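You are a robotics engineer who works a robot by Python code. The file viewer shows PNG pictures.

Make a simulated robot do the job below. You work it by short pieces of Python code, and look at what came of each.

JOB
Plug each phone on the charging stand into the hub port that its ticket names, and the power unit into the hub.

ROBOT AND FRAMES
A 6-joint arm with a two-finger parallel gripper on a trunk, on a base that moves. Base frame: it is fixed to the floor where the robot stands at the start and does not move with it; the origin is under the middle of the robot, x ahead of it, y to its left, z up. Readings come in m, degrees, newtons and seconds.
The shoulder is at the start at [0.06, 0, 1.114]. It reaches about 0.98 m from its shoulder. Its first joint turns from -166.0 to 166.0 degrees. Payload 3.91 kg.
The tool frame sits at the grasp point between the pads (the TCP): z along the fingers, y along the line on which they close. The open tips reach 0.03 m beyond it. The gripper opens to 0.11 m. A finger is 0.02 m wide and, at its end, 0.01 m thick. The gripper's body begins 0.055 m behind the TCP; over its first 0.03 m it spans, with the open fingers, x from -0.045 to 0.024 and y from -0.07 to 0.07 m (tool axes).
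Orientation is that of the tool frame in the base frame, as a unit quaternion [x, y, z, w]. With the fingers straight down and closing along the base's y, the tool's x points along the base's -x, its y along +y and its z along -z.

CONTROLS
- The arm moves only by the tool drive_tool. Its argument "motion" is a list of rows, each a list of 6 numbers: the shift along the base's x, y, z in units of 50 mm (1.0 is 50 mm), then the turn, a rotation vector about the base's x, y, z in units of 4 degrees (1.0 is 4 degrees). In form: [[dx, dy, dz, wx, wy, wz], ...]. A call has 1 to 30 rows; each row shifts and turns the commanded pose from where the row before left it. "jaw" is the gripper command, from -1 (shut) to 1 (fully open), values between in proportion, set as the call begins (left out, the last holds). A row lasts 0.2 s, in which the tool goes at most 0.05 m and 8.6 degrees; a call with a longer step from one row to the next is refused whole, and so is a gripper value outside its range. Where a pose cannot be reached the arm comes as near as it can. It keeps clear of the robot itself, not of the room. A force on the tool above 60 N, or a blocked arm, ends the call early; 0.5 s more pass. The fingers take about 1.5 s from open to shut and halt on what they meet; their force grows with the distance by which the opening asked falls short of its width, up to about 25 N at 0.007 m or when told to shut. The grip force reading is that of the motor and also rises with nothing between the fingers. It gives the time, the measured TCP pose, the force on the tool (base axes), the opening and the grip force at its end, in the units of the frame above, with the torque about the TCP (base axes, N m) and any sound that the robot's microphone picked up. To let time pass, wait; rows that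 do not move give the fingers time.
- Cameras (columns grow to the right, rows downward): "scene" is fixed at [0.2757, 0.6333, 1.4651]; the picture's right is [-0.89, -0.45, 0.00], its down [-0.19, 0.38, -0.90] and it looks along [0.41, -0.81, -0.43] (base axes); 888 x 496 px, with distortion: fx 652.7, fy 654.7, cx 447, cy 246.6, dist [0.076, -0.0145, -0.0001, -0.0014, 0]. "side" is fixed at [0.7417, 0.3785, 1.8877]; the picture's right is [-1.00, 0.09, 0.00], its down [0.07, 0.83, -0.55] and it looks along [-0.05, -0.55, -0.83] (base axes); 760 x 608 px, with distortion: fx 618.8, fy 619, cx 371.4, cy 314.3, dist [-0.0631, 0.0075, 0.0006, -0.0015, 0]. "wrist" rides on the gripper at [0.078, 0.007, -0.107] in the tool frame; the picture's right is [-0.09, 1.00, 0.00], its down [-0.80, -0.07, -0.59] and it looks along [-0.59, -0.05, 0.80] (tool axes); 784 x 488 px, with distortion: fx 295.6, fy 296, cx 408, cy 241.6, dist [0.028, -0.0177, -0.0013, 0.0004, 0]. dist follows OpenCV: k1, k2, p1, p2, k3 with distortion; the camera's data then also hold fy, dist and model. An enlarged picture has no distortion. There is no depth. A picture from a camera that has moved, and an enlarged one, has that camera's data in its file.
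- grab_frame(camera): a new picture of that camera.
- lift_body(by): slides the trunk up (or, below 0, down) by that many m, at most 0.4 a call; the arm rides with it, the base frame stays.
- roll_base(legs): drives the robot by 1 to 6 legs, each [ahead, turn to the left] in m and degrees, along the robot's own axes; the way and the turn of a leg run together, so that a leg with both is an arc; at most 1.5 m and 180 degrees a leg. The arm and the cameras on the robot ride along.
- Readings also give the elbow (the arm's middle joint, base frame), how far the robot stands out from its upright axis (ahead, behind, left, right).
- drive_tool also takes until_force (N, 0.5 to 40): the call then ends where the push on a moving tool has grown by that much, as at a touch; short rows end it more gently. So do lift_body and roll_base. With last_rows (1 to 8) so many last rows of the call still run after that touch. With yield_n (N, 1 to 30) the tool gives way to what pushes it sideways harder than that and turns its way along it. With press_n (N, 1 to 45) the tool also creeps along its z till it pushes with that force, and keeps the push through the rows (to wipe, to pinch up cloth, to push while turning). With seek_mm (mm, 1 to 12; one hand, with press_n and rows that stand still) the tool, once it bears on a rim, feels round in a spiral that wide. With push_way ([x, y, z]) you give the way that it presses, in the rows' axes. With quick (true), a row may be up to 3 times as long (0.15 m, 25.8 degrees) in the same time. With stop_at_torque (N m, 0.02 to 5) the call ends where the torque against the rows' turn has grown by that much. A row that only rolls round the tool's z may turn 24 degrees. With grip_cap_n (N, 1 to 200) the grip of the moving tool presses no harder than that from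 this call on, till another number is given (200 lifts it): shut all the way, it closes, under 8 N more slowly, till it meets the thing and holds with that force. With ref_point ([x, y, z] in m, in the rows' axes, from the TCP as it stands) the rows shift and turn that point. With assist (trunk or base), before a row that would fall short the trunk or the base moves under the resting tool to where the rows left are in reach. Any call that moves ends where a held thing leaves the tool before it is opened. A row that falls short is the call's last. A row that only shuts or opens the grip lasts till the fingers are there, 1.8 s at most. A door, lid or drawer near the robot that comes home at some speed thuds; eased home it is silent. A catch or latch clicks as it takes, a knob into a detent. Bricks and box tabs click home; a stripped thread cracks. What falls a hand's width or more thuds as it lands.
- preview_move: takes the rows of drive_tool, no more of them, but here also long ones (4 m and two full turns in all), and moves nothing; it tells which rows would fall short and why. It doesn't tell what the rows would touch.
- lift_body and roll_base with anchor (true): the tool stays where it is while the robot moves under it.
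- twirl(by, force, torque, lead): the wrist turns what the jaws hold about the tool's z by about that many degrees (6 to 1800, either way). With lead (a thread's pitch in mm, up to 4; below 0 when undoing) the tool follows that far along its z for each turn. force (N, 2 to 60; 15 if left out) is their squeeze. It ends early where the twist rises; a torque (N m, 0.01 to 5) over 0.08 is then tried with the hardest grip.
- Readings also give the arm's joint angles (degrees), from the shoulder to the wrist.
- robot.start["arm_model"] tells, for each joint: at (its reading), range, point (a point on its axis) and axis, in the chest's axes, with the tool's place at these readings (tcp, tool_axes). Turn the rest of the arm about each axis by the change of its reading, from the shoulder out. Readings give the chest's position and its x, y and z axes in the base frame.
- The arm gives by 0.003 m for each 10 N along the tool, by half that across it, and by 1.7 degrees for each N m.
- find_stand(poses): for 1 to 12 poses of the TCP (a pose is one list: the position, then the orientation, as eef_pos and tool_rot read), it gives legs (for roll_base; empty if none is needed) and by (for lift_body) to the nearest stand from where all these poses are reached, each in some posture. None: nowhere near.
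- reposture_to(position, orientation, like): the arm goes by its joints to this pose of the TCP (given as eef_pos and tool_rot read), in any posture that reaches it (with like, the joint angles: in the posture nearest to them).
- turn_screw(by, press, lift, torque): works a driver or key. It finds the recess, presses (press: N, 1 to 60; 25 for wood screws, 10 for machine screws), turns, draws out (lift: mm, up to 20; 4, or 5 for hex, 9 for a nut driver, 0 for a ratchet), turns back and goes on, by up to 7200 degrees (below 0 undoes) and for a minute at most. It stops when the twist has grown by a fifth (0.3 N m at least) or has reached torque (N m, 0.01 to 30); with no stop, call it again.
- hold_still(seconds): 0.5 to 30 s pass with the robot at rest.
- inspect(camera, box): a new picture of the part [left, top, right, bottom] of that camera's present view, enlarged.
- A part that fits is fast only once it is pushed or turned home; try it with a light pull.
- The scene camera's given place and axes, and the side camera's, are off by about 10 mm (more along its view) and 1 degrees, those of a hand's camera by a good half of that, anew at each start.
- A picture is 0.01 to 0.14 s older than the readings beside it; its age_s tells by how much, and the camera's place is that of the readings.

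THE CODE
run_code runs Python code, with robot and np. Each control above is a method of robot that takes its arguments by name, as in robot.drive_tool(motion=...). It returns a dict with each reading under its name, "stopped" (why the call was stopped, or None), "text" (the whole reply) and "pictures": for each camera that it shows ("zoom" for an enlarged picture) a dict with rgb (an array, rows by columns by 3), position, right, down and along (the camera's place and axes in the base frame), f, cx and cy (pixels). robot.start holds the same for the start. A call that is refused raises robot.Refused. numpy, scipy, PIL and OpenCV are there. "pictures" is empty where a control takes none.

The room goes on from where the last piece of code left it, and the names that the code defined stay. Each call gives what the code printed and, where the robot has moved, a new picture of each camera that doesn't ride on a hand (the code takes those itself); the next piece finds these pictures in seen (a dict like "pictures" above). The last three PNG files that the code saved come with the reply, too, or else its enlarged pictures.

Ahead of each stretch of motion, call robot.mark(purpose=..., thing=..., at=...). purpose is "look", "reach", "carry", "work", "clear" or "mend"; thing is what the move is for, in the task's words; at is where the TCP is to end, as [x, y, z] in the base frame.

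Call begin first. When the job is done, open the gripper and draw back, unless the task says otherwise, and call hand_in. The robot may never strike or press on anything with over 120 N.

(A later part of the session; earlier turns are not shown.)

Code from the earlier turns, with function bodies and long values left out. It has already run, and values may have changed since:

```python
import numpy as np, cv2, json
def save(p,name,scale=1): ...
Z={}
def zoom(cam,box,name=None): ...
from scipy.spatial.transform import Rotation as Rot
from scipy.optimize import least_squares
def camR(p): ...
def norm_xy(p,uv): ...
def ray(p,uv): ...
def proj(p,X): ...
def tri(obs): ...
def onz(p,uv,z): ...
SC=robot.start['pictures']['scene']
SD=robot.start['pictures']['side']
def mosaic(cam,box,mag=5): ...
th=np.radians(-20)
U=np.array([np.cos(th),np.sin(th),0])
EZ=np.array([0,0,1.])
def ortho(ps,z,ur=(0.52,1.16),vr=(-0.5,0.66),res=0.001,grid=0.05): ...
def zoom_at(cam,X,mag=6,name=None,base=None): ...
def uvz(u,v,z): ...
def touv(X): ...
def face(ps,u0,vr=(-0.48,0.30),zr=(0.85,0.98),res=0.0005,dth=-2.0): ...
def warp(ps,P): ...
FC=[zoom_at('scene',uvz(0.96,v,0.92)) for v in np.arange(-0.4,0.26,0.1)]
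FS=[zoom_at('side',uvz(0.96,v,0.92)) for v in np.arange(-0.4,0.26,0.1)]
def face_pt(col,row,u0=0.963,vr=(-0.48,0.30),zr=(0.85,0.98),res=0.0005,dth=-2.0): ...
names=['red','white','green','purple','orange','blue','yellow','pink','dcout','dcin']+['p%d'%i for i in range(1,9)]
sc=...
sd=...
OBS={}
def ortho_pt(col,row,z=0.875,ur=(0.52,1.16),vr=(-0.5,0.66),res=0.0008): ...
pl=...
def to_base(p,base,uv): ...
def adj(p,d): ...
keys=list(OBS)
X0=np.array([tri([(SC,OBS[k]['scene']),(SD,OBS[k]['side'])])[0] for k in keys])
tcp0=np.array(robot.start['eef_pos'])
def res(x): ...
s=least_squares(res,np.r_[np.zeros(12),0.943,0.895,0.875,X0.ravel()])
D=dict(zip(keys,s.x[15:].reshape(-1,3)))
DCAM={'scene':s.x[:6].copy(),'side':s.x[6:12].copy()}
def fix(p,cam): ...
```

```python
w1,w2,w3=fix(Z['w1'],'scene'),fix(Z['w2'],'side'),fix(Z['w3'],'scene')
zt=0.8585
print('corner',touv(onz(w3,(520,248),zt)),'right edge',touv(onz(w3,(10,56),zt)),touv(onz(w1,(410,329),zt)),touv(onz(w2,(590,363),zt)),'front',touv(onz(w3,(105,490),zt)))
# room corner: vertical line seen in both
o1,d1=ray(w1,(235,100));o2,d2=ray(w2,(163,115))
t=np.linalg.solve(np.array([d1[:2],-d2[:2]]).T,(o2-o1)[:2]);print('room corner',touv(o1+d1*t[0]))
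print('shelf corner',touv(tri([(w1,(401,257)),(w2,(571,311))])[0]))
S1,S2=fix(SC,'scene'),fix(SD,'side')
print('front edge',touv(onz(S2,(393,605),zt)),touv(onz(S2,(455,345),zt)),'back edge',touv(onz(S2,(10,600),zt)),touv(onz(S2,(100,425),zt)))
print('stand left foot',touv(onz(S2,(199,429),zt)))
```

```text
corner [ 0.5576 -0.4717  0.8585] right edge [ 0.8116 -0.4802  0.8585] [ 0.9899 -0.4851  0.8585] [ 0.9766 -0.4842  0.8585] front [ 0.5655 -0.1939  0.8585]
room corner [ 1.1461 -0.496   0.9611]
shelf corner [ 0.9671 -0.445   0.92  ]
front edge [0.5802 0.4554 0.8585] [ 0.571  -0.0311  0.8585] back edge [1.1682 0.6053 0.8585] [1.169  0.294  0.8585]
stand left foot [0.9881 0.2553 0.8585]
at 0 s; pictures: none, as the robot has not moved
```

```python
th=np.radians(-21.3)
U=np.array([np.cos(th),np.sin(th),0]);V=np.array([-np.sin(th),np.cos(th),0])
TH=np.degrees(th)
def Rtool(psi,tilt=10.,roll=0.):
    p,a=np.radians(psi),np.radians(tilt);d=np.array([np.cos(p),np.sin(p),0])
    z=-np.cos(a)*EZ+np.sin(a)*d;x=-(np.cos(a)*d+np.sin(a)*EZ)
    return Rot.from_rotvec(d*np.radians(roll)).as_matrix()@np.array([x,np.cross(z,x),z]).T
def psi_tilt(R):
    y=R[:,1];psi=np.degrees(np.arctan2(-y[0],y[1]));d=np.array([np.cos(np.radians(psi)),np.sin(np.radians(psi)),0])
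    return psi,np.degrees(np.arctan2(R[:,2]@d,-R[2,2])),np.degrees(np.arcsin(y[2]))
ST={'r':robot.start}
LOG=[]
def pose(r=None):
    r=r or ST['r']; return np.array(r['eef_pos'],float),Rot.from_quat(r['tool_rot']).as_matrix()
CMD={'p':np.array(robot.start['eef_pos'],float),'R':Rtool(0,0)}
def sync():
    CMD['p'],CMD['R']=pose()
def plan(wps,vmax=0.045,wmax=8.0,round_r=0.04,nmin=2):
    """wps: list of (pos,psi,tilt[,roll]); returns poses per row along a rounded path with eased ends"""
    p0=CMD['p'];a0=np.array(psi_tilt(CMD['R']))
    Q=[np.r_[p0,a0]]+[np.r_[w[0],w[1],w[2],(w[3] if len(w)>3 else 0.)] for w in wps]
    Q=np.array(Q,float)
    pts=[Q[0]]
    for i in range(1,len(Q)-1):
        l0=np.linalg.norm(Q[i,:3]-Q[i-1,:3]);l1=np.linalg.norm(Q[i+1,:3]-Q[i,:3])
        a=Q[i]+(Q[i-1]-Q[i])*min(0.5,round_r/max(l0,1e-6));b=Q[i]+(Q[i+1]-Q[i])*min(0.5,round_r/max(l1,1e-6))
        for t in np.linspace(0,1,15): pts.append((1-t)**2*a+2*t*(1-t)*Q[i]+t*t*b)
    pts.append(Q[-1]);pts=np.array(pts)
    dd=np.diff(pts,axis=0)
    c=np.r_[0,np.cumsum(np.maximum(np.linalg.norm(dd[:,:3],axis=1)/vmax,np.linalg.norm(dd[:,3:],axis=1)/wmax)+1e-9)]
    L=c[-1];n=max(nmin,int(np.ceil(L+2.0)))
    while True:
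        k=np.arange(n)+0.5;w=np.minimum(1,np.minimum(k,n-k)/2.0);w=w/w.sum()*L
        if w.max()<=1.0+1e-9: break
        n+=1
    s=np.cumsum(w)
    q=np.array([np.interp(s,c,pts[:,j]) for j in range(6)]).T
    return [(x[:3],Rtool(*x[3:])) for x in q]
def rows_of(poses):
    p,R=CMD['p'],CMD['R'];rows=[]
    for p1,R1 in poses:
        rows.append(list((p1-p)/0.05)+list(np.degrees(Rot.from_matrix(R1@R.T).as_rotvec())/4));p,R=p1,R1
    return [[float(x) for x in r] for r in rows]
def report(r,tag=''):
    p,R=pose(r)
    print(tag,'t=%.1f'%r['time'],'uvz',touv(p),'psi/tilt/roll',np.round(np.array(psi_tilt(R))-[TH,0,0],2),'err mm',np.round(touv(p-CMD['p'])*1000,1),'F',np.round(touv(np.array(r['contact_force'])),1),'gap',r['finger_gap'],'grip',r['grip_force'],'stop:',r['stopped'])
    extra=[l for l in r['text'].split('\n') if not l.startswith(('time:','eef_pos','tool_rot','contact_force','torque','finger_gap','grip_force','joint angles','elbow','trunk travel','robot x','stands out','chest '))]
    if extra: print('   ',' | '.join(extra))
def jawv(gap): return float(np.clip(gap/0.11*2-1,-1,1))
def run(poses,tag='',**kw):
    rows=rows_of(poses)
    for i in range(0,len(rows),30):
        r=robot.drive_tool(motion=rows[i:i+30],**kw);ST['r']=r;LOG.append(r['text'])
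        if r['stopped']: break
    CMD['p'],CMD['R']=poses[-1][0].copy(),poses[-1][1].copy()
    report(r,tag)
    if r['stopped']: sync()
    return r
WV=[]
def wshot(tag='',box=None):
    p=robot.grab_frame(camera='wrist')['pictures']['wrist'] if box is None else zoom('wrist',[int(round(b)) for b in box])
    p=dict(p);p['tcp'],p['Rt']=pose();p['tag']=tag;p['time']=ST['r']['time'];WV.append(p);return p
# base legs to the stand
def legs_end(legs,x=0.0,y=0.0,h=0.0):
    for d,t in legs:
        t=np.radians(t);ch=d*np.sinc(t/2/np.pi);x+=ch*np.cos(h+t/2);y+=ch*np.sin(h+t/2);h+=t
    return x,y,np.degrees(h)
tg=uvz(0.25,-0.05,0)
s=least_squares(lambda q:np.r_[np.array(legs_end([[0.05,q[0]],[q[1],q[2]]]))-[tg[0],tg[1],-25]]*[1,1,0.01],[-45,0.2,20])
print(s.x,tg)
poses=plan([(np.array([0.50,-0.25,1.15]),45,5),(np.array([0.58,0.02,1.10]),88,10)],round_r=0.15)
print(len(poses));print(robot.preview_move(motion=rows_of(poses))['text'])
```

```text
[-44.9615   0.2082  19.9615] [ 0.2148 -0.1374  0.    ]
16
every row is in reach
at 0 s; pictures: scene, side
```

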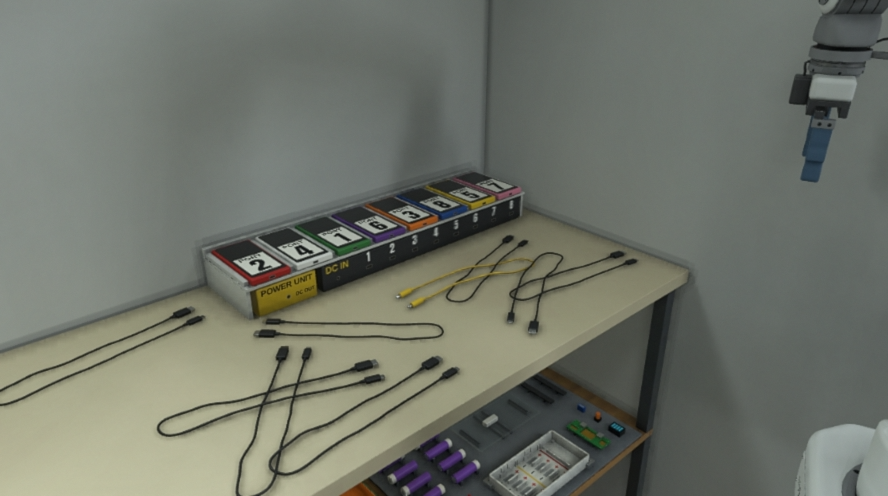

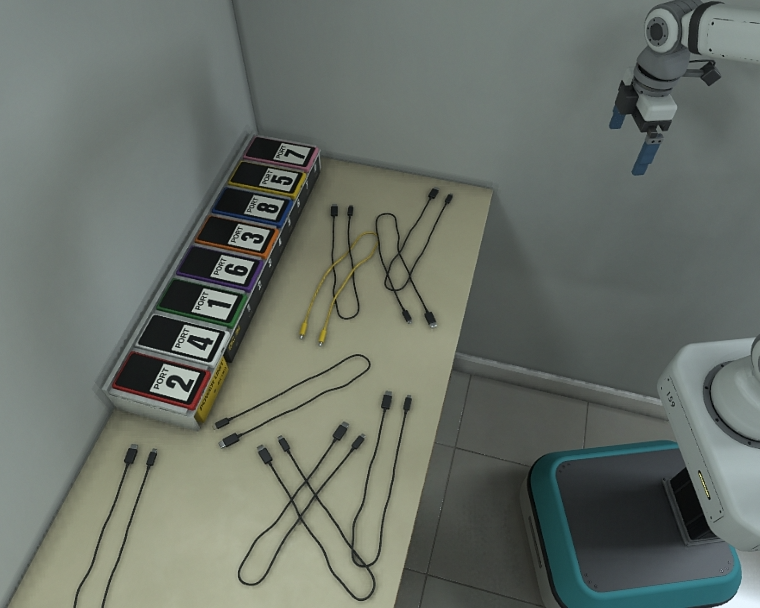

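```python
W0=dict(robot.start['pictures']['wrist']);W0['tcp'],W0['Rt']=pose(robot.start);W0['tag']='start'
w=wshot('start_fing',[240,130,620,366])
robot.mark(purpose='reach',thing='yellow power cable plug',at=[0.68,-0.32,1.07])
poses=plan([(np.array([0.68,-0.32,1.07]),66,10)])
print(robot.preview_move(motion=rows_of(poses))['text'])
r=run(poses,'toward Y',jaw=jawv(0.028))
print(r['text'])
w=wshot('a1');save(w,'w.png')
```

```text
every row is in reach
toward Y t=3.1 uvz [ 0.7499 -0.0509  1.0685] psi/tilt/roll [87.21  9.96 -0.03] err mm [ 0.1  0.3 -1.5] F [-0.2  0.6  0.4] gap 0.0282 grip 0.0 stop: None
    joints allow a turn about the tool's z of: [270.0, -70.0]
time: 3.1
eef_pos: [0.6802, -0.3198, 1.0685]
tool_rot: [-0.542, 0.836, 0.047, 0.073]
contact_force: [0.0, 0.6, 0.4]
torque: [-0.03, -0.01, 0.01]
finger_gap: 0.0282
grip_force: 0.0
joint angles: [30.2, 50.8, 0.0, 55.4, 10.2, 75.1, -98.9]
elbow: [0.3489, -0.1685, 1.3372]
joints allow a turn about the tool's z of: [270.0, -70.0]
trunk travel left (down, up): [-0.539, 0.071]
robot x, y, heading: [0.0028, 0.0, 0.1]
stands out: [0.736, 0.26, 0.263, 0.434]
chest position: [-0.0009, -0.0001, 1.1135]
chest axes: [[1.0, 0.0, 0.0], [0.0, 1.0, 0.0001], [0.0, -0.0001, 1.0]]
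at 3 s; pictures: scene, side, w.png
```

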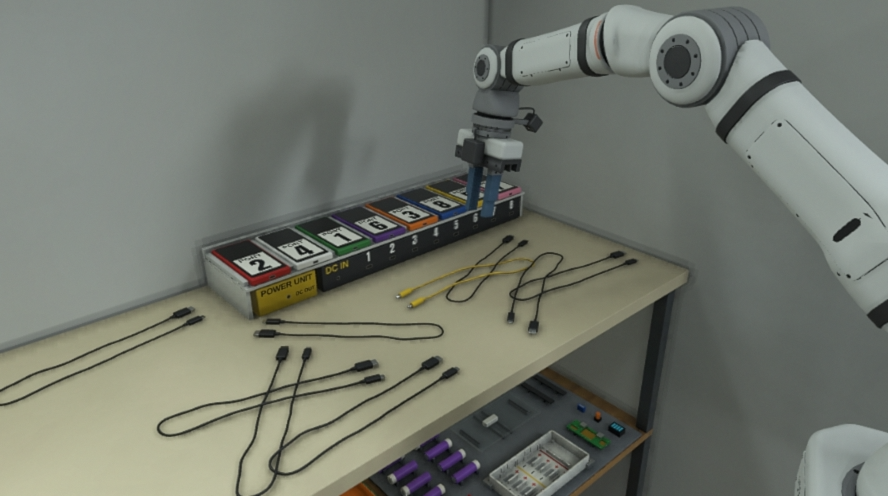

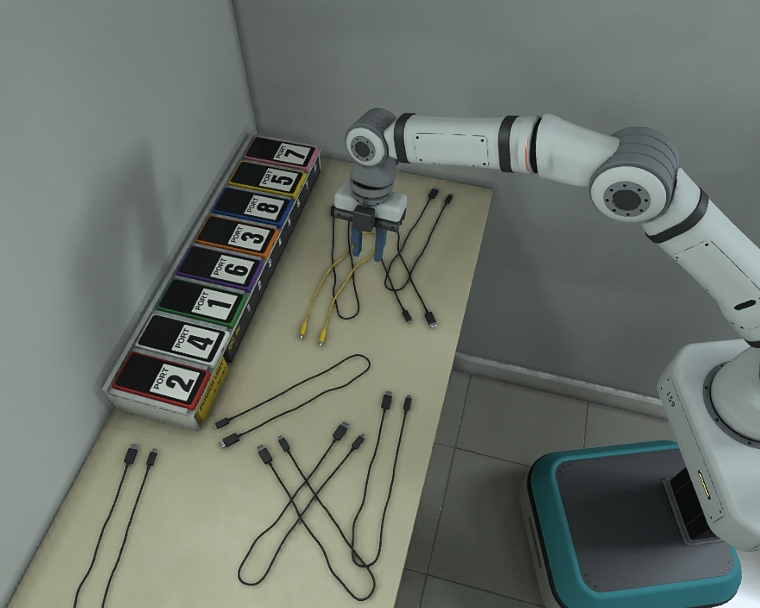

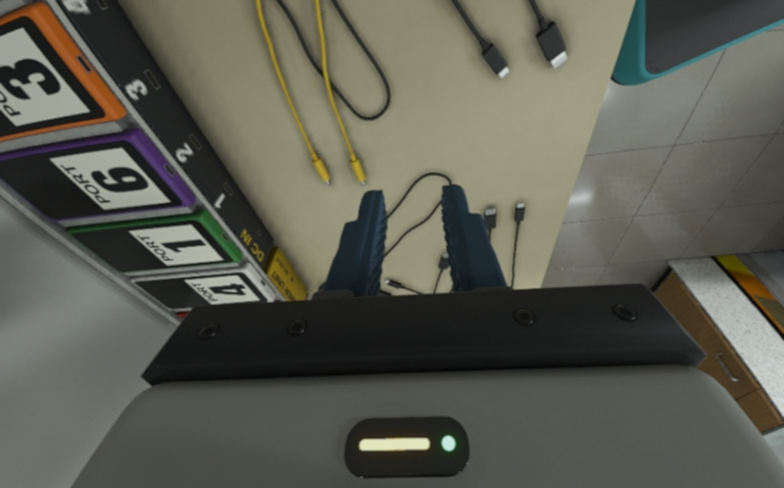

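```python
def wtiles(tag,mag=3,rows=(0,300),cols=(0,784)):
    w,h=784/mag,488/mag;out=[]
    nx=int(np.ceil((cols[1]-cols[0]-w)/(w*0.9)))+1;ny=int(np.ceil((rows[1]-rows[0]-h)/(h*0.9)))+1
    for y in np.linspace(rows[0],rows[1]-h,max(ny,1)):
        for x in np.linspace(cols[0],cols[1]-w,max(nx,1)):
            out.append(wshot(tag,[x,y,x+w,y+h]))
    return out
A1=[WV[-1]]+wtiles('a1',4,rows=(0,310),cols=(0,640))
p,R=pose()
POSE_A1=(p.copy(),R.copy())
zoom_at('scene',p-[0,0,-0.03],6,'ga1c',S1);zoom_at('side',p-[0,0,-0.03],6,'ga1s',S2)
save(Z['ga1c'],'a.png');save(Z['ga1s'],'b.png')
wf=wshot('a1f',[330,170,500,276]);save(wf,'c.png')
for q in (A1[0],A1[1],wf): print(q['position'],q['right'],q['along'],(q['position']-q['tcp'])@q['Rt'],q['Rt'].T@camR(q))
print((W0['position']-W0['tcp'])@W0['Rt'],W0['Rt'].T@camR(W0))
```

```text
[ 0.6344 -0.4042  1.1608] [-0.8751  0.4837  0.0148] [ 0.341   0.6382 -0.6903] [ 0.0783  0.0073 -0.1075] [[-0.0857 -0.8018 -0.5915]
 [ 0.9963 -0.0692 -0.0505]
 [-0.0005 -0.5936  0.8047]]
[ 0.6344 -0.4042  1.1608] [-0.8751  0.4837  0.0148] [ 0.341   0.6382 -0.6903] [ 0.0783  0.0073 -0.1075] [[-0.0857 -0.8018 -0.5915]
 [ 0.9963 -0.0692 -0.0505]
 [-0.0005 -0.5936  0.8047]]
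[ 0.6344 -0.4042  1.1608] [-0.8751  0.4837  0.0148] [ 0.341   0.6382 -0.6903] [ 0.0783  0.0073 -0.1075] [[-0.0857 -0.8018 -0.5915]
 [ 0.9963 -0.0692 -0.0505]
 [-0.0005 -0.5936  0.8047]]
[ 0.0779  0.0082 -0.106 ] [[-0.0883 -0.8008 -0.5924]
 [ 0.9961 -0.0705 -0.0531]
 [ 0.0008 -0.5948  0.8039]]
at 3 s; pictures: a.png, b.png, c.png
```

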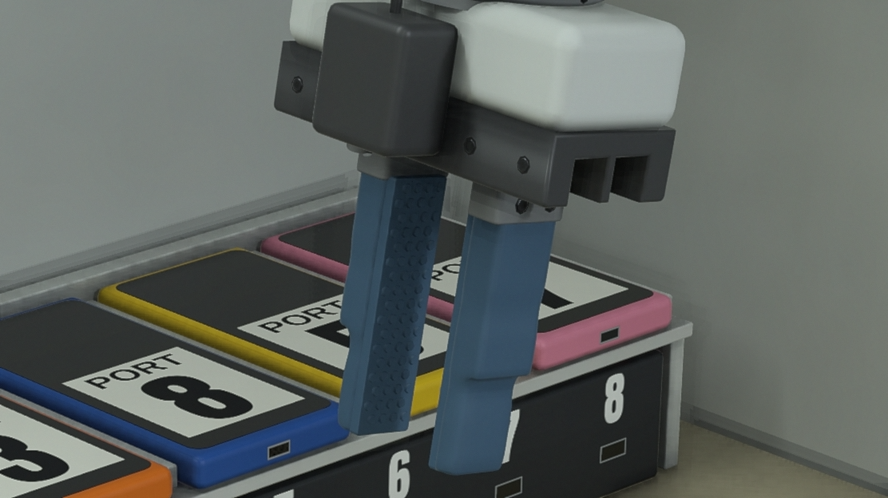

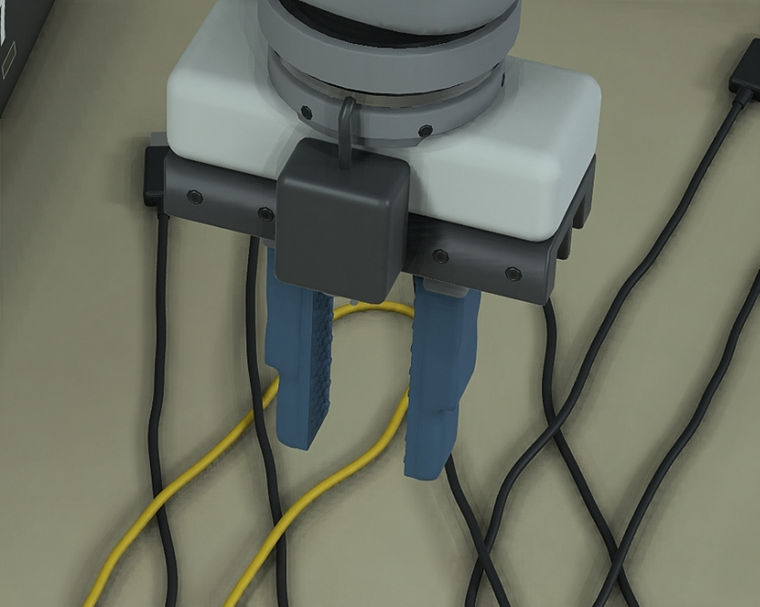

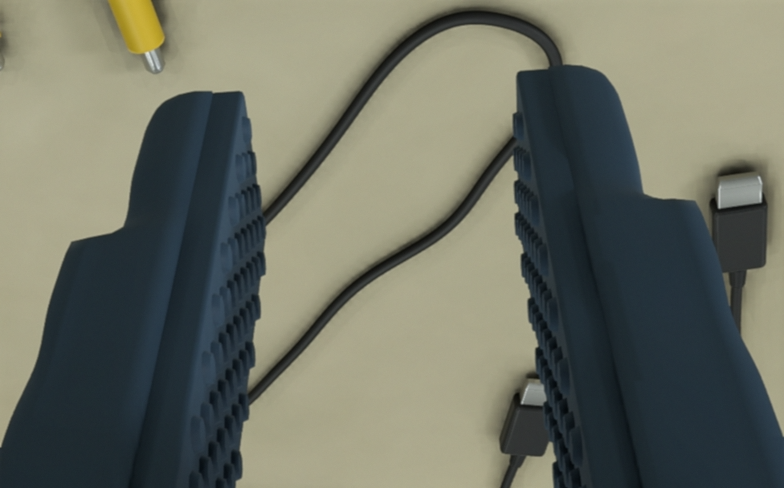

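```python
def face_grid(u0,vr,zr,res):
    zs=np.arange(zr[1],zr[0],-res);vs=np.arange(vr[1],vr[0],-res)
    zz,vv=np.meshgrid(zs,vs,indexing='ij')
    return u0*U+vv[...,None]*V+zz[...,None]*EZ
def table_grid(z,ur,vr,res):
    us=np.arange(ur[1],ur[0],-res);vs=np.arange(vr[1],vr[0],-res)
    uu,vv=np.meshgrid(us,vs,indexing='ij')
    return uu[...,None]*U+vv[...,None]*V+z*EZ
G1=face_grid(0.972,(-0.2,0.28),(0.85,0.96),0.0004)
save(np.clip(warp(A1,G1)*1.6,0,255).astype(np.uint8),'a.png')
G2=table_grid(0.866,(0.56,0.96),(-0.15,0.35),0.0005)
save(warp(A1,G2),'b.png')
ws=wshot('a1s',[140,190,710,545-57]);
save(np.vstack([WV[0]['rgb'][:330],np.clip(ws['rgb']*2.0,0,255).astype(np.uint8)]),'c.png')
```

```text
at 3 s; pictures: a.png, b.png, c.png
```

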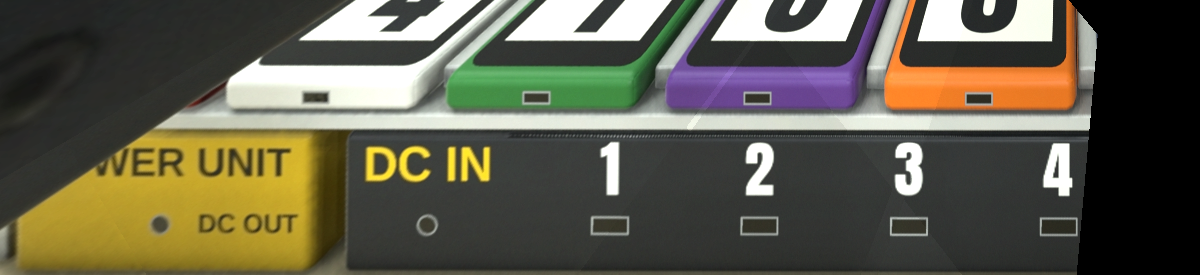

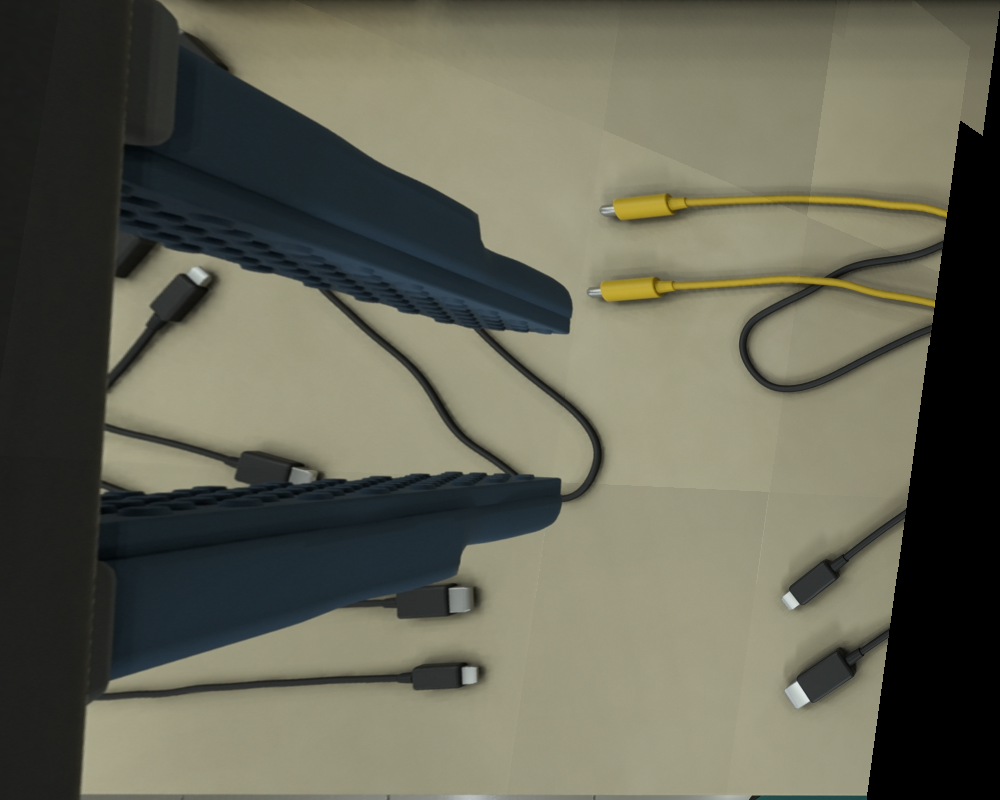

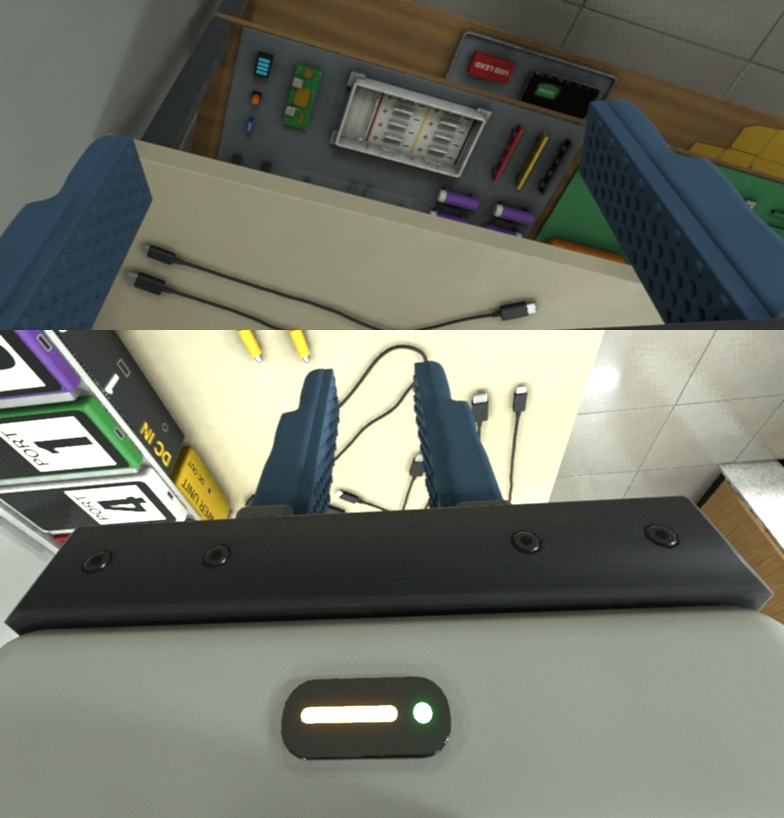

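```python
from scipy import ndimage as ndi, optimize as opt
SZ={'A':(0.0148,0.0072),'C':(0.0106,0.0050),'D':(0.0076,0.0076)}
def kind(n): return 'D' if n.startswith('dc') else ('A' if n[0]=='p' and n[1].isdigit() else 'C')
def sample(p,P):
    c=(P-p['position'])@camR(p);x=c[...,0]/c[...,2];y=c[...,1]/c[...,2]
    if 'dist' in p:
        k=p['dist'];r2=x*x+y*y;s=1+k[0]*r2+k[1]*r2*r2
        x,y=x*s+2*k[2]*x*y+k[3]*(r2+2*x*x),y*s+k[2]*(r2+2*y*y)+2*k[3]*x*y
    mx=(x*p['f']+p['cx']).astype(np.float32);my=(y*p.get('fy',p['f'])+p['cy']).astype(np.float32)
    H,W=p['rgb'].shape[:2];ok=(mx>0)&(mx<W-1)&(my>0)&(my<H-1)&(c[...,2]>0)
    return cv2.remap(p['rgb'].astype(np.float32),mx,my,cv2.INTER_CUBIC,borderMode=cv2.BORDER_REPLICATE),ok
def find_socket(p,X,k,search=0.005,res=0.0001):
    """p corrected camera; X predicted centre. returns pixel, point on plane, score, patch"""
    w,h=SZ[k];m=0.0012
    nx=int((w/2+m+search)/res);nz=int((h/2+m+search)/res)
    a,b=np.meshgrid(np.arange(-nx,nx+1)*res,np.arange(-nz,nz+1)*res)
    im,ok=sample(p,X-a[...,None]*V-b[...,None]*EZ)
    tx=int((w/2+m)/res);tz=int((h/2+m)/res)
    a,b=np.meshgrid(np.arange(-tx,tx+1)*res,np.arange(-tz,tz+1)*res)
    sd=np.hypot(a,b)-w/2 if k=='D' else np.maximum(abs(a)-w/2,abs(b)-h/2)
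    ms=[(sd<-0.0008),(sd>=-0.0008)&(sd<0),(sd>=0)&(sd<m)]
    al=(sd<m).astype(np.float32);N=al.sum()
    cc=lambda I,M: cv2.matchTemplate(I,M.astype(np.float32),cv2.TM_CCORR)
    bet=0;tot=0
    for c in range(3):
        I=np.ascontiguousarray(im[...,c]-im[...,c].mean());s=cc(I,al);tot=tot+cc(I*I,al)-s*s/N
        bet=bet+sum(cc(I,M)**2/M.sum() for M in ms)-s*s/N
    sc=bet/(tot+N*30);sc[cc((~ok).astype(np.float32),al)>0.5]=0
    i,j=np.unravel_index(np.argmax(sc),sc.shape);best=sc[i,j]
    if best<=0: return None
    g=ndi.gaussian_filter(im,(1.5,1.5,0));wt=np.clip((m*0.8-sd)/0.0004,0,1)
    aa,bb=a/res,b/res
    def f(c):
        q=np.stack([ndi.map_coordinates(g[...,ch],[bb+c[1],aa+c[0]],order=1,mode='nearest') for ch in range(3)],-1)
        return ((q-q[::-1,::-1])*wt[...,None]).ravel()
    c=least_squares(f,[j+tx+0.01,i+tz+0.01],diff_step=1e-3,x_scale=1.0).x
    Y=X-(c[0]-nx)*res*V-(c[1]-nz)*res*EZ
    dbg=np.clip(im*1.5,0,255).astype(np.uint8).copy();cv2.drawMarker(dbg,(int(round(c[0])),int(round(c[1]))),(255,0,0),0,14,1)
    return dict(uv=proj(p,Y)[0],X=Y,score=float(best),dbg=dbg)
def best_pic(ps,X,marg=40):
    bs=None
    for p in ps:
        if (X-p['position'])@np.array(p['along'])<=0: continue
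        u,v=proj(p,X)[0];H,W=p['rgb'].shape[:2];e=min(u,W-u,v,H-v)
        if e>marg and (bs is None or (p['f'],e)>bs[0]): bs=((round(p['f'],-2),e),p)
    return bs and bs[1]
def sheet(ims,ncol=6,size=(240,150)):
    ims=[cv2.resize(i,size) for i in ims]
    while len(ims)%ncol: ims.append(np.zeros_like(ims[0]))
    return np.vstack([np.hstack(ims[i:i+ncol]) for i in range(0,len(ims),ncol)])
def nrm(p,uv): return norm_xy(p,uv)[0]
BO=[]  # observations: (cam, view id, point name, normalized xy, sigma in rad)
dbg=[]
for cam,ps in (('scene',FC),('side',FS)):
    ps=[fix(p,cam) for p in ps]
    for n in names:
        p=best_pic(ps,D[n]);o=find_socket(p,D[n],kind(n),0.003)
        BO.append((cam,None,n,nrm(p,o['uv']),0.6/3900));dbg.append(o['dbg'])
        print(cam,n,np.round(touv(o['X']-D[n])*1000,2),round(o['score'],2),end='; ')
save(sheet(dbg,9,(160,110)),'a.png')
man={'white':(315,97),'green':(536,97),'purple':(758,98),'orange':(979,98),'dcout':(160,224),'dcin':(427,225),'p1':(610,225),'p2':(759,226),'p3':(909,226),'p4':(1058,226)}
dbg=[]
VIEWS={'a1':A1[0]}
for n,(c,rw) in man.items():
    X=G1[rw,c];p=best_pic(A1[1:],X,10);o=find_socket(p,X,kind(n),0.002)
    BO.append(('wrist','a1',n,nrm(p,o['uv']),0.6/1200));dbg.append(o['dbg']);print(n,np.round(touv(o['X']-X)*1000,2),round(o['score'],2),end='; ')
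save(sheet(dbg,5),'b.png')
```

```text
scene red [-0.    0.09  0.11] 0.73; scene white [ 0.   -0.02  0.15] 0.92; scene green [0.   0.11 0.13] 0.73; scene purple [0.   0.13 0.16] 0.76; scene orange [-0.    0.22  0.11] 0.86; scene blue [0.   0.07 0.17] 0.78; scene yellow [0.   0.36 0.11] 0.9; scene pink [-0.   -0.23  0.12] 0.9; scene dcout [0.   0.24 0.24] 0.85; scene dcin [-0.    0.12  0.25] 0.61; scene p1 [0.   0.2  0.25] 0.83; scene p2 [0.   0.07 0.28] 0.83; scene p3 [0.   0.34 0.28] 0.82; scene p4 [-0.    0.12  0.32] 0.82; scene p5 [0.   0.17 0.3 ] 0.81; scene p6 [0.   0.08 0.34] 0.78; scene p7 [0.   0.22 0.36] 0.78; scene p8 [-0.    0.11  0.3 ] 0.78; side red [-0.    0.12 -0.04] 0.48; side white [0.   0.06 0.37] 0.54; side green [ 0.    0.04 -0.06] 0.57; side purple [ 0.   -0.03  0.34] 0.6; side orange [-0.    0.08  0.16] 0.58; side blue [-0.   -0.09  0.28] 0.57; side yellow [0.   0.44 0.27] 0.56; side pink [ 0.   -0.03  0.42] 0.56; side dcout [0.   0.37 0.27] 0.82; side dcin [-0.    0.24  0.16] 0.5; side p1 [-0.    0.09 -0.3 ] 0.67; side p2 [-0.   -0.13  0.1 ] 0.65; side p3 [-0.    0.13  0.04] 0.62; side p4 [0.   0.04 0.24] 0.6; side p5 [0.   0.03 0.19] 0.58; side p6 [0.   0.09 0.4 ] 0.56; side p7 [-0.    0.6   0.45] 0.54; side p8 [0.   0.39 0.33] 0.52; white [ 0.   -0.1  -0.04] 0.92; green [ 0.    0.03 -0.17] 0.67; purple [0.   0.4  0.03] 0.68; orange [ 0.    0.23 -0.17] 0.77; dcout [ 0.    0.18 -0.07] 0.88; dcin [-0.    0.1   0.13] 0.53; p1 [ 0.    0.18 -0.11] 0.68; p2 [-0.    0.03  0.19] 0.7; Traceback (most recent call last):
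  File "code16", line 67, in <module>
    BO.append(('wrist','a1',n,nrm(p,o['uv']),0.6/1200));dbg.append(o['dbg']);print(n,np.round(touv(o['X']-X)*1000,2),round(o['score'],2),end='; ')
                                    ~^^^^^^
TypeError: 'NoneType' object is not subscriptable
at 3 s; pictures: a.png
```

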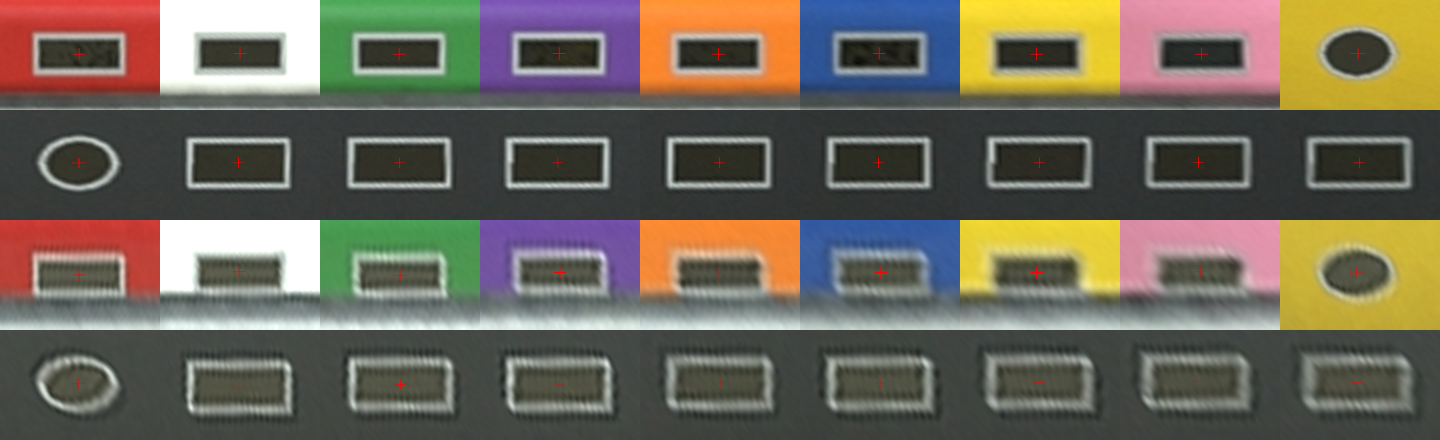

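```python
for n in ('p3','p4'):
    c,rw=man[n];X=G1[rw,c]
    for p in A1[1:]:
        o=find_socket(p,X,kind(n),0.002)
        if o and o['score']>0.5:
            BO.append(('wrist','a1',n,nrm(p,o['uv']),0.6/1200));print(n,o['score']);break
for n in pl:
    BO.append(('scene',None,n,nrm(SC,OBS[n]['scene']),0.6/650));BO.append(('side',None,n,nrm(SD,OBS[n]['side']),0.5/620))
for n,(c,rw) in {'y1':(688,203),'y2':(676,287),'k7c':(843,557),'k7a':(860,652),'k5c':(402,679),'k5a':(384,603)}.items():
    BO.append(('wrist','a1',n,nrm(A1[0],proj(A1[0],G2[rw,c])[0]),0.003))
VIEWS['start']=W0
for n,uv in {'k8c':(81,390),'k8a':(72,412),'k7a':(302,431)}.items(): BO.append(('wrist','start',n,nrm(Z['x3'],uv),0.004))
# tool-fixed observations: (cam, view, function of tool params, normalized, sigma)
TO=[]
scr=lambda sx,k: (lambda t: np.array([sx*t[0],{-2:-t[2],-1:-t[1],1:t[1],2:t[2]}[k],t[3]]))
pad=lambda sx,sy,g: (lambda t: np.array([sx*t[4],sy*(g/2+t[5]),0.03+t[6]]))
car=lambda sx,g: (lambda t: np.array([sx*t[7],g/2+t[8],t[9]]))
for k,uv in {-2:(297,85),1:(470,146),2:(524,165)}.items(): TO.append(('scene','a1',scr(-1,k),nrm(Z['ga1c'],uv),1.2/3900))
for k,uv in {-2:(195,197),-1:(265,213),1:(440,257),2:(513,274)}.items(): TO.append(('side','a1',scr(-1,k),nrm(Z['ga1s'],uv),1.2/3700))
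for k,uv in {-2:(96,231),-1:(216,225),1:(526,211),2:(661,205)}.items(): TO.append(('wrist','a1',scr(1,k),nrm(ws,uv),1.5/400))
g=0.0282
for f_,uv in ((pad(-1,-1,g),(358,435)),(pad(1,-1,g),(408,430)),(pad(-1,1,g),(429,467))): TO.append(('scene','a1',f_,nrm(Z['ga1c'],uv),2/3900))
for f_,uv in ((pad(-1,-1,g),(307,449)),(pad(-1,1,g),(405,474))): TO.append(('side','a1',f_,nrm(Z['ga1s'],uv),2/3700))
for f_,uv in ((pad(1,-1,g),(242,92)),(pad(1,1,g),(517,72))): TO.append(('wrist','a1',f_,nrm(wf,uv),1.5/1360))
g=0.11
for f_,uv in ((pad(1,-1,g),(133,136)),(pad(-1,-1,g),(152,201)),(pad(1,1,g),(588,102)),(pad(-1,1,g),(583,166))): TO.append(('wrist','start',f_,nrm(WV[0],uv),1.5/610))
for sx,a,b in ((-1,(646,262),(363,400)),(1,(677,265),(391,398))):
    TO.append(('scene','start',car(sx,g),nrm(Z['g1'],a),1.2/2700));TO.append(('side','start',car(sx,g),nrm(Z['g2'],b),1.2/2700))
MOUNT_P=np.array([0.0781,0.0074,-0.1071]);MOUNT_R=Rot.from_matrix([W0['Rt'].T@camR(W0),A1[0]['Rt'].T@camR(A1[0])]).mean().as_matrix()
def tool_of(p):
    R=camR(p)@MOUNT_R.T; return np.array(p['position'])-R@MOUNT_P,R
def bundle(verbose=True,sp=0.0004,sr=0.001):
    pn=sorted({o[2] for o in BO});vn=list(VIEWS);ip={n:i for i,n in enumerate(pn)};iv={n:i for i,n in enumerate(vn)}
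    TP=[tool_of(VIEWS[v]) for v in vn];FR={'scene':camR(SC),'side':camR(SD)};FP={'scene':SC['position'],'side':SD['position']}
    x0=np.r_[DCAM['scene'],DCAM['side'],DCAM.get('wrist',np.zeros(6)),TPAR,np.array([DV.get(v,np.zeros(6)) for v in vn]).ravel(),np.array([D[n] for n in pn]).ravel()]
    nv=len(vn);hub=['dcin']+names[10:];ph=names[:8]
    def parts(x):
        dv=x[28:28+6*nv].reshape(-1,6);X=x[28+6*nv:].reshape(-1,3)
        RV=Rot.from_rotvec(dv[:,3:]).as_matrix()
        tools=[(TP[i][0]+dv[i,:3],RV[i]@TP[i][1]) for i in range(nv)]
        Rm=Rot.from_rotvec(x[15:18]).as_matrix()@MOUNT_R;pm=MOUNT_P+x[12:15]
        cams={('wrist',v):(tools[i][0]+tools[i][1]@pm,tools[i][1]@Rm) for i,v in enumerate(vn)}
        for c,o in (('scene',0),('side',6)): cams[c]=(FP[c]+x[o:o+3],Rot.from_rotvec(x[o+3:o+6]).as_matrix()@FR[c])
        def e(cam,v,P,n,s):
            o,R=cams[('wrist',v)] if cam=='wrist' else cams[cam];c=(P-o)@R;return (c[:2]/c[2]-n)/s
        r1=np.array([e(c,v,X[ip[n]],xy,s) for c,v,n,xy,s in BO])
        r2=np.array([e(c,v,tools[iv[v]][0]+tools[iv[v]][1]@f(x[18:28]),xy,s) for c,v,f,xy,s in TO])
        H=X[[ip[n] for n in hub]];Ph=X[[ip[n] for n in ph]];K=X[[ip[n] for n in pn if n in pl and n[0]=='k']]
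        pr=[x[:3]/0.01,x[3:6]/0.012,x[6:9]/0.01,x[9:12]/0.012,x[12:15]/0.005,x[15:18]/0.007,[(x[22]-0.01)/0.0005,x[23]/0.001,x[24]/0.0003],(dv/np.r_[[sp]*3,[sr]*3]).ravel(),
            (H[:,2]-H[:,2].mean())/0.00005,(Ph[:,2]-Ph[:,2].mean())/0.00005,(K[:,2]-K[:,2].mean())/0.001,np.diff(H[1:,:2],2,axis=0).ravel()/0.00005]
        return r1,r2,np.concatenate(pr),dv,X
    s=least_squares(lambda x:np.concatenate([a.ravel() for a in parts(x)[:3]]),x0,x_scale=0.001,loss='soft_l1',f_scale=2.0)
    r1,r2,pr,dv,X=parts(s.x)
    DCAM.update(scene=s.x[:6].copy(),side=s.x[6:12].copy(),wrist=s.x[12:18].copy());TPAR[:]=s.x[18:28]
    D.update(zip(pn,X));DV.update(zip(vn,dv))
    if verbose:
        sd=np.sqrt(np.diag(np.linalg.pinv(s.jac.T@s.jac)))
        print('cost',round(s.cost,1),'n',len(s.fun),'rms',r1.std().round(2),r2.std().round(2));print(DCAM,'\nwrist sd',sd[12:18],'\ntool',TPAR)
        print('bad',[(o[:3],np.round(r,1)) for o,r in zip(BO,r1) if np.abs(r).max()>3],[(o[:2],np.round(r,1)) for o,r in zip(TO,r2) if np.abs(r).max()>3])
        print('view offs mm/deg',{v:np.round(np.r_[d[:3]*1000,np.degrees(d[3:])],2).tolist() for v,d in list(zip(vn,dv))[-6:]})
        print('sd dcin',sd[28+6*nv:].reshape(-1,3)[ip['dcin']])
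    return s
TPAR=np.array([0.0245,0.028,0.05,-0.063,0.01,0.0,0.0,0.0057,0.014,-0.049]);DV={}
s=bundle()
for k in names+list(pl): print(k,touv(D[k]),end='; ')
```

```text
p3 0.6954995941339795
p4 0.7017638649697631
cost 28.1 n 312 rms 0.4 0.67
{'scene': array([-0.0006, -0.0059, -0.0033,  0.0018,  0.0021, -0.0055]), 'side': array([-0.0024,  0.0016,  0.0004, -0.0089, -0.0083, -0.0135]), 'wrist': array([-0.0013, -0.0023,  0.0007,  0.0098, -0.0019, -0.0005])} 
wrist sd [0.0003 0.0002 0.0005 0.0014 0.0014 0.002 ] 
tool [ 0.0236  0.0252  0.0459 -0.0643  0.0094  0.001  -0.      0.0056  0.0182 -0.0503]
bad [] []
view offs mm/deg {'a1': [0.01, 0.04, -0.07, -0.02, 0.0, -0.0], 'start': [-0.01, -0.03, 0.07, -0.01, -0.01, 0.0]}
sd dcin [0.0008 0.0008 0.0008]
red [0.9709 0.2329 0.9299]; white [0.9706 0.1469 0.9299]; green [0.9702 0.061  0.9299]; purple [ 0.9699 -0.0251  0.9299]; orange [ 0.9695 -0.1111  0.9299]; blue [ 0.9691 -0.1971  0.9299]; yellow [ 0.9688 -0.283   0.9299]; pink [ 0.9684 -0.369   0.9299]; dcout [0.9707 0.207  0.881 ]; dcin [0.9704 0.103  0.8809]; p1 [0.9701 0.0319 0.8809]; p2 [ 0.9698 -0.0261  0.8809]; p3 [ 0.9696 -0.0841  0.8809]; p4 [ 0.9693 -0.142   0.8809]; p5 [ 0.9691 -0.2     0.8809]; p6 [ 0.9688 -0.258   0.8809]; p7 [ 0.9686 -0.3159  0.8809]; p8 [ 0.9683 -0.3739  0.8809]; k1a [1.0676 0.375  0.8648]; k1c [1.0309 0.3691 0.8647]; k2a [0.8973 0.2661 0.8649]; k2c [0.9268 0.2415 0.8645]; k3a [0.8282 0.3048 0.8644]; k3c [0.8058 0.2755 0.8645]; k4a [0.7348 0.2347 0.8647]; k4c [0.6997 0.243  0.8648]; k5a [0.6639 0.1571 0.8655]; k5c [0.6265 0.1497 0.8651]; k6a [ 0.8934 -0.2697  0.8649]; k6c [ 0.8597 -0.28    0.8648]; k7a [ 0.6397 -0.0783  0.8654]; k7c [ 0.6862 -0.0697  0.8649]; k8a [ 0.6971 -0.381   0.8649]; k8c [ 0.6595 -0.3756  0.8646]; y1 [0.8634 0.007  0.8672]; y2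 [0.8216 0.013  0.8671];
at 3 s; pictures: none, as the robot has not moved
```

```python
robot.mark(purpose='reach',thing='yellow power cable plug',at=[0.68,-0.32,1.07])
r=robot.roll_base(legs=[[0.05,-45],[0.208,22]],anchor=True);ST['r']=r
print(r['text'])
w=wshot('a2');save(w,'w.png');print(tool_of(w)[0],tool_of(A1[0])[0])
```

```text
time: 15.1
eef_pos: [0.6834, -0.3149, 1.0672]
tool_rot: [-0.547, 0.832, 0.049, 0.074]
contact_force: [0.0, 0.0, -0.2]
torque: [-0.04, 0.01, 0.01]
finger_gap: 0.0282
grip_force: 0.1
joint angles: [4.2, 15.1, 0.0, 117.1, 13.4, 49.4, -102.8]
elbow: [0.4033, -0.2093, 1.4867]
trunk travel left (down, up): [-0.539, 0.071]
robot x, y, heading: [0.2235, -0.1247, -22.9]
stands out: [0.555, 0.26, 0.263, 0.263]
chest position: [0.2226, -0.1229, 1.1138]
chest axes: [[0.9197, -0.3927, -0.0002], [0.3927, 0.9197, 0.0], [0.0002, -0.0001, 1.0]]
[ 0.6845 -0.315   1.0681] [ 0.68   -0.3201  1.0688]
at 15 s; pictures: scene, side, w.png
```

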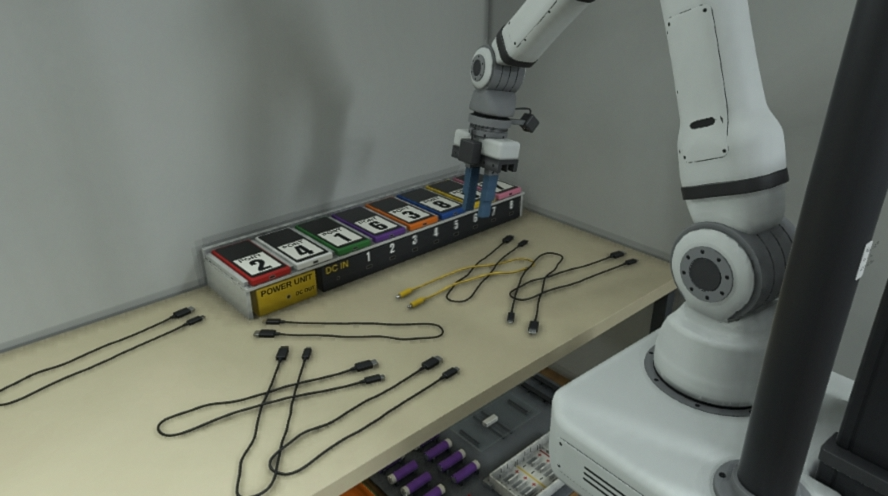

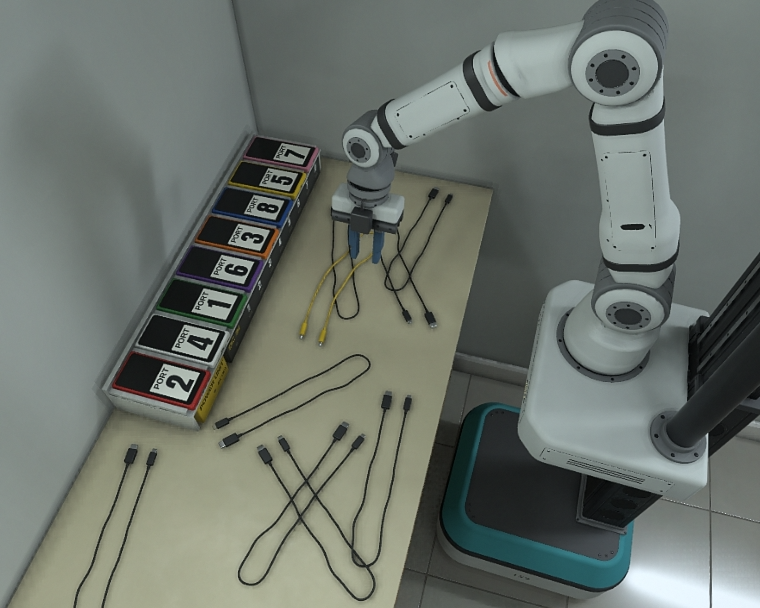

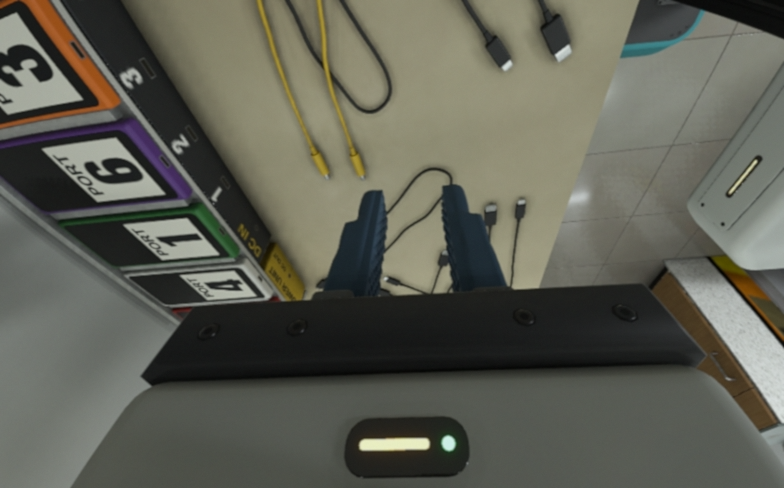

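```python
sync()
def wcam(p,dv=None):
    tp,tR=tool_of(p)
    if dv is None: dv=DV.get(p.get('tag'))
    if dv is not None: tp=tp+dv[:3];tR=Rot.from_rotvec(dv[3:]).as_matrix()@tR
    d=DCAM['wrist'];q=dict(p);q['position']=tp+tR@(MOUNT_P+d[:3]);R=tR@Rot.from_rotvec(d[3:]).as_matrix()@MOUNT_R
    q['right'],q['down'],q['along']=R.T;q['tp'],q['tR']=tp,tR;return q
def wzoom(X,base,mag=6,tag=None):
    u,v=proj(wcam(base),X)[0];w,h=784/mag,488/mag
    x0=np.clip(u-w/2,0,784-w);y0=np.clip(v-h/2,0,488-h)
    return wshot(base['tag'],[x0,y0,x0+w,y0+h])
def hidden(base,X,gap,m=0.002):
    """is X hidden from the wrist camera by rail or fingers"""
    c=wcam(base);o=(c['position']-c['tp'])@c['tR'];x=(X-c['tp'])@c['tR']
    P=o+(x-o)*np.linspace(0,1,400)[:,None];ay=np.abs(P[:,1])
    rail=(abs(P[:,0])<0.024+m)&(ay<0.06+m)&(P[:,2]<-0.055+m/2)
    thick=np.where(P[:,2]>0.008,0.011,0.018)
    fing=(abs(P[:,0])<0.011+m)&(ay>gap/2-m)&(ay<gap/2+thick+m)&(P[:,2]<0.03+m)
    return bool((rail|fing).any())
PLUGGED=set()
def see_sockets(base,only=None,add=True,search=0.004,maxd=0.45,force=()):
    c=wcam(base);out={};dbg=[];gap=ST['r']['finger_gap']
    for n in (only or names):
        if n in PLUGGED: continue
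        X=D[n];w,h=SZ[kind(n)]
        if (X-c['position'])@c['along']<0.05 or np.linalg.norm(X-c['position'])>maxd: continue
        u,v=proj(c,X)[0]
        if not(25<u<760 and 15<v<470): continue
        if n not in force and any(hidden(base,X+s*V*(w/2+0.0005),gap,0.001) for s in (-1,0,1)): continue
        d=X-c['position'];cs=d@U/np.linalg.norm(d)
        if cs<0.25: continue
        p=wcam(wzoom(X,base));o=find_socket(p,X,kind(n),search)
        if o is None: continue
        dbg.append(o['dbg']);out[n]=o
        print('  ',n,'dv,dz mm',np.round(touv(o['X']-X)[1:]*1000,2),'score %.2f'%o['score'])
        if add and o['score']>0.42:
            VIEWS[base['tag']]=base;BO.append(('wrist',base['tag'],n,nrm(p,o['uv']),0.7/1775))
    return out,dbg
A2=w
o,dbg=see_sockets(A2,search=0.008)
save(sheet(dbg,5),'a.png')
```

```text
white dv,dz mm [ 1.63 -0.2 ] score 0.91
   green dv,dz mm [ 1.44 -0.49] score 0.73
   purple dv,dz mm [ 1.44 -0.89] score 0.76
   orange dv,dz mm [ 1.34 -1.27] score 0.82
   dcin dv,dz mm [ 1.73 -0.43] score 0.64
   p1 dv,dz mm [ 1.65 -0.71] score 0.83
   p2 dv,dz mm [ 1.62 -0.9 ] score 0.86
   p3 dv,dz mm [ 1.54 -1.21] score 0.86
at 15 s; pictures: a.png
```

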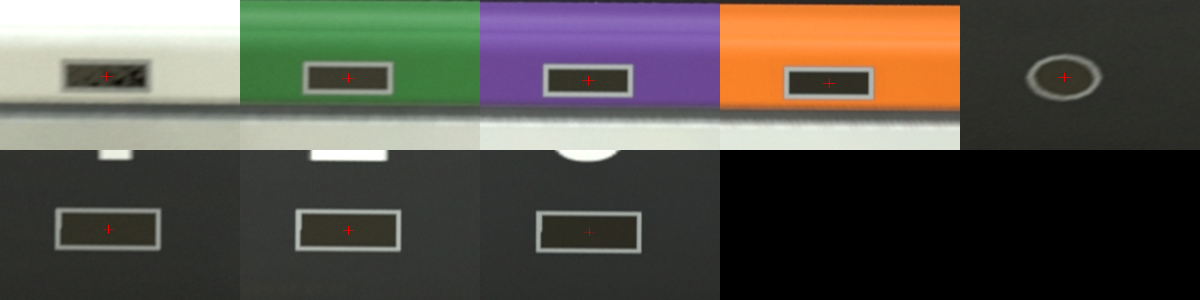

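```python
s=bundle(sp=0.0007,sr=0.0015)
Yw=[wcam(wzoom(D['y1']+0.02*V,A2)),fix(zoom_at('side',D['y1']+0.02*V-0.02*U,8,base=S2),'side'),fix(zoom_at('scene',D['y1']+0.02*V-0.02*U,8,base=S1),'scene')]
Kw=[wcam(wzoom(D['k7a']+0.02*V+0.01*U,A2)),fix(zoom_at('side',D['k7a']+0.02*V+0.01*U,8,base=S2),'side'),fix(zoom_at('scene',D['k7a']+0.02*V+0.01*U,8,base=S1),'scene')]
save(Yw[0],'a.png');save(Kw[0],'b.png');save(Yw[2],'c.png')
```

```text
cost 30.3 n 334 rms 0.39 0.68
{'scene': array([-0.0007, -0.0053, -0.0035,  0.0019,  0.0022, -0.0054]), 'side': array([-0.0023,  0.0021,  0.0003, -0.0087, -0.0083, -0.0135]), 'wrist': array([-0.0014, -0.0023,  0.0006,  0.0097, -0.0009, -0.0009])} 
wrist sd [0.0003 0.0002 0.0005 0.0014 0.0014 0.002 ] 
tool [ 0.0236  0.0252  0.0459 -0.0643  0.0094  0.001  -0.      0.0056  0.0186 -0.0499]
bad [] []
view offs mm/deg {'a1': [0.07, 0.6, -0.4, 0.03, -0.02, -0.03], 'start': [-0.04, -0.02, 0.21, -0.01, -0.03, 0.01], 'a2': [-0.02, -0.55, 0.19, -0.11, 0.03, 0.02]}
sd dcin [0.0009 0.0009 0.0009]
at 15 s; pictures: a.png, b.png, c.png
```

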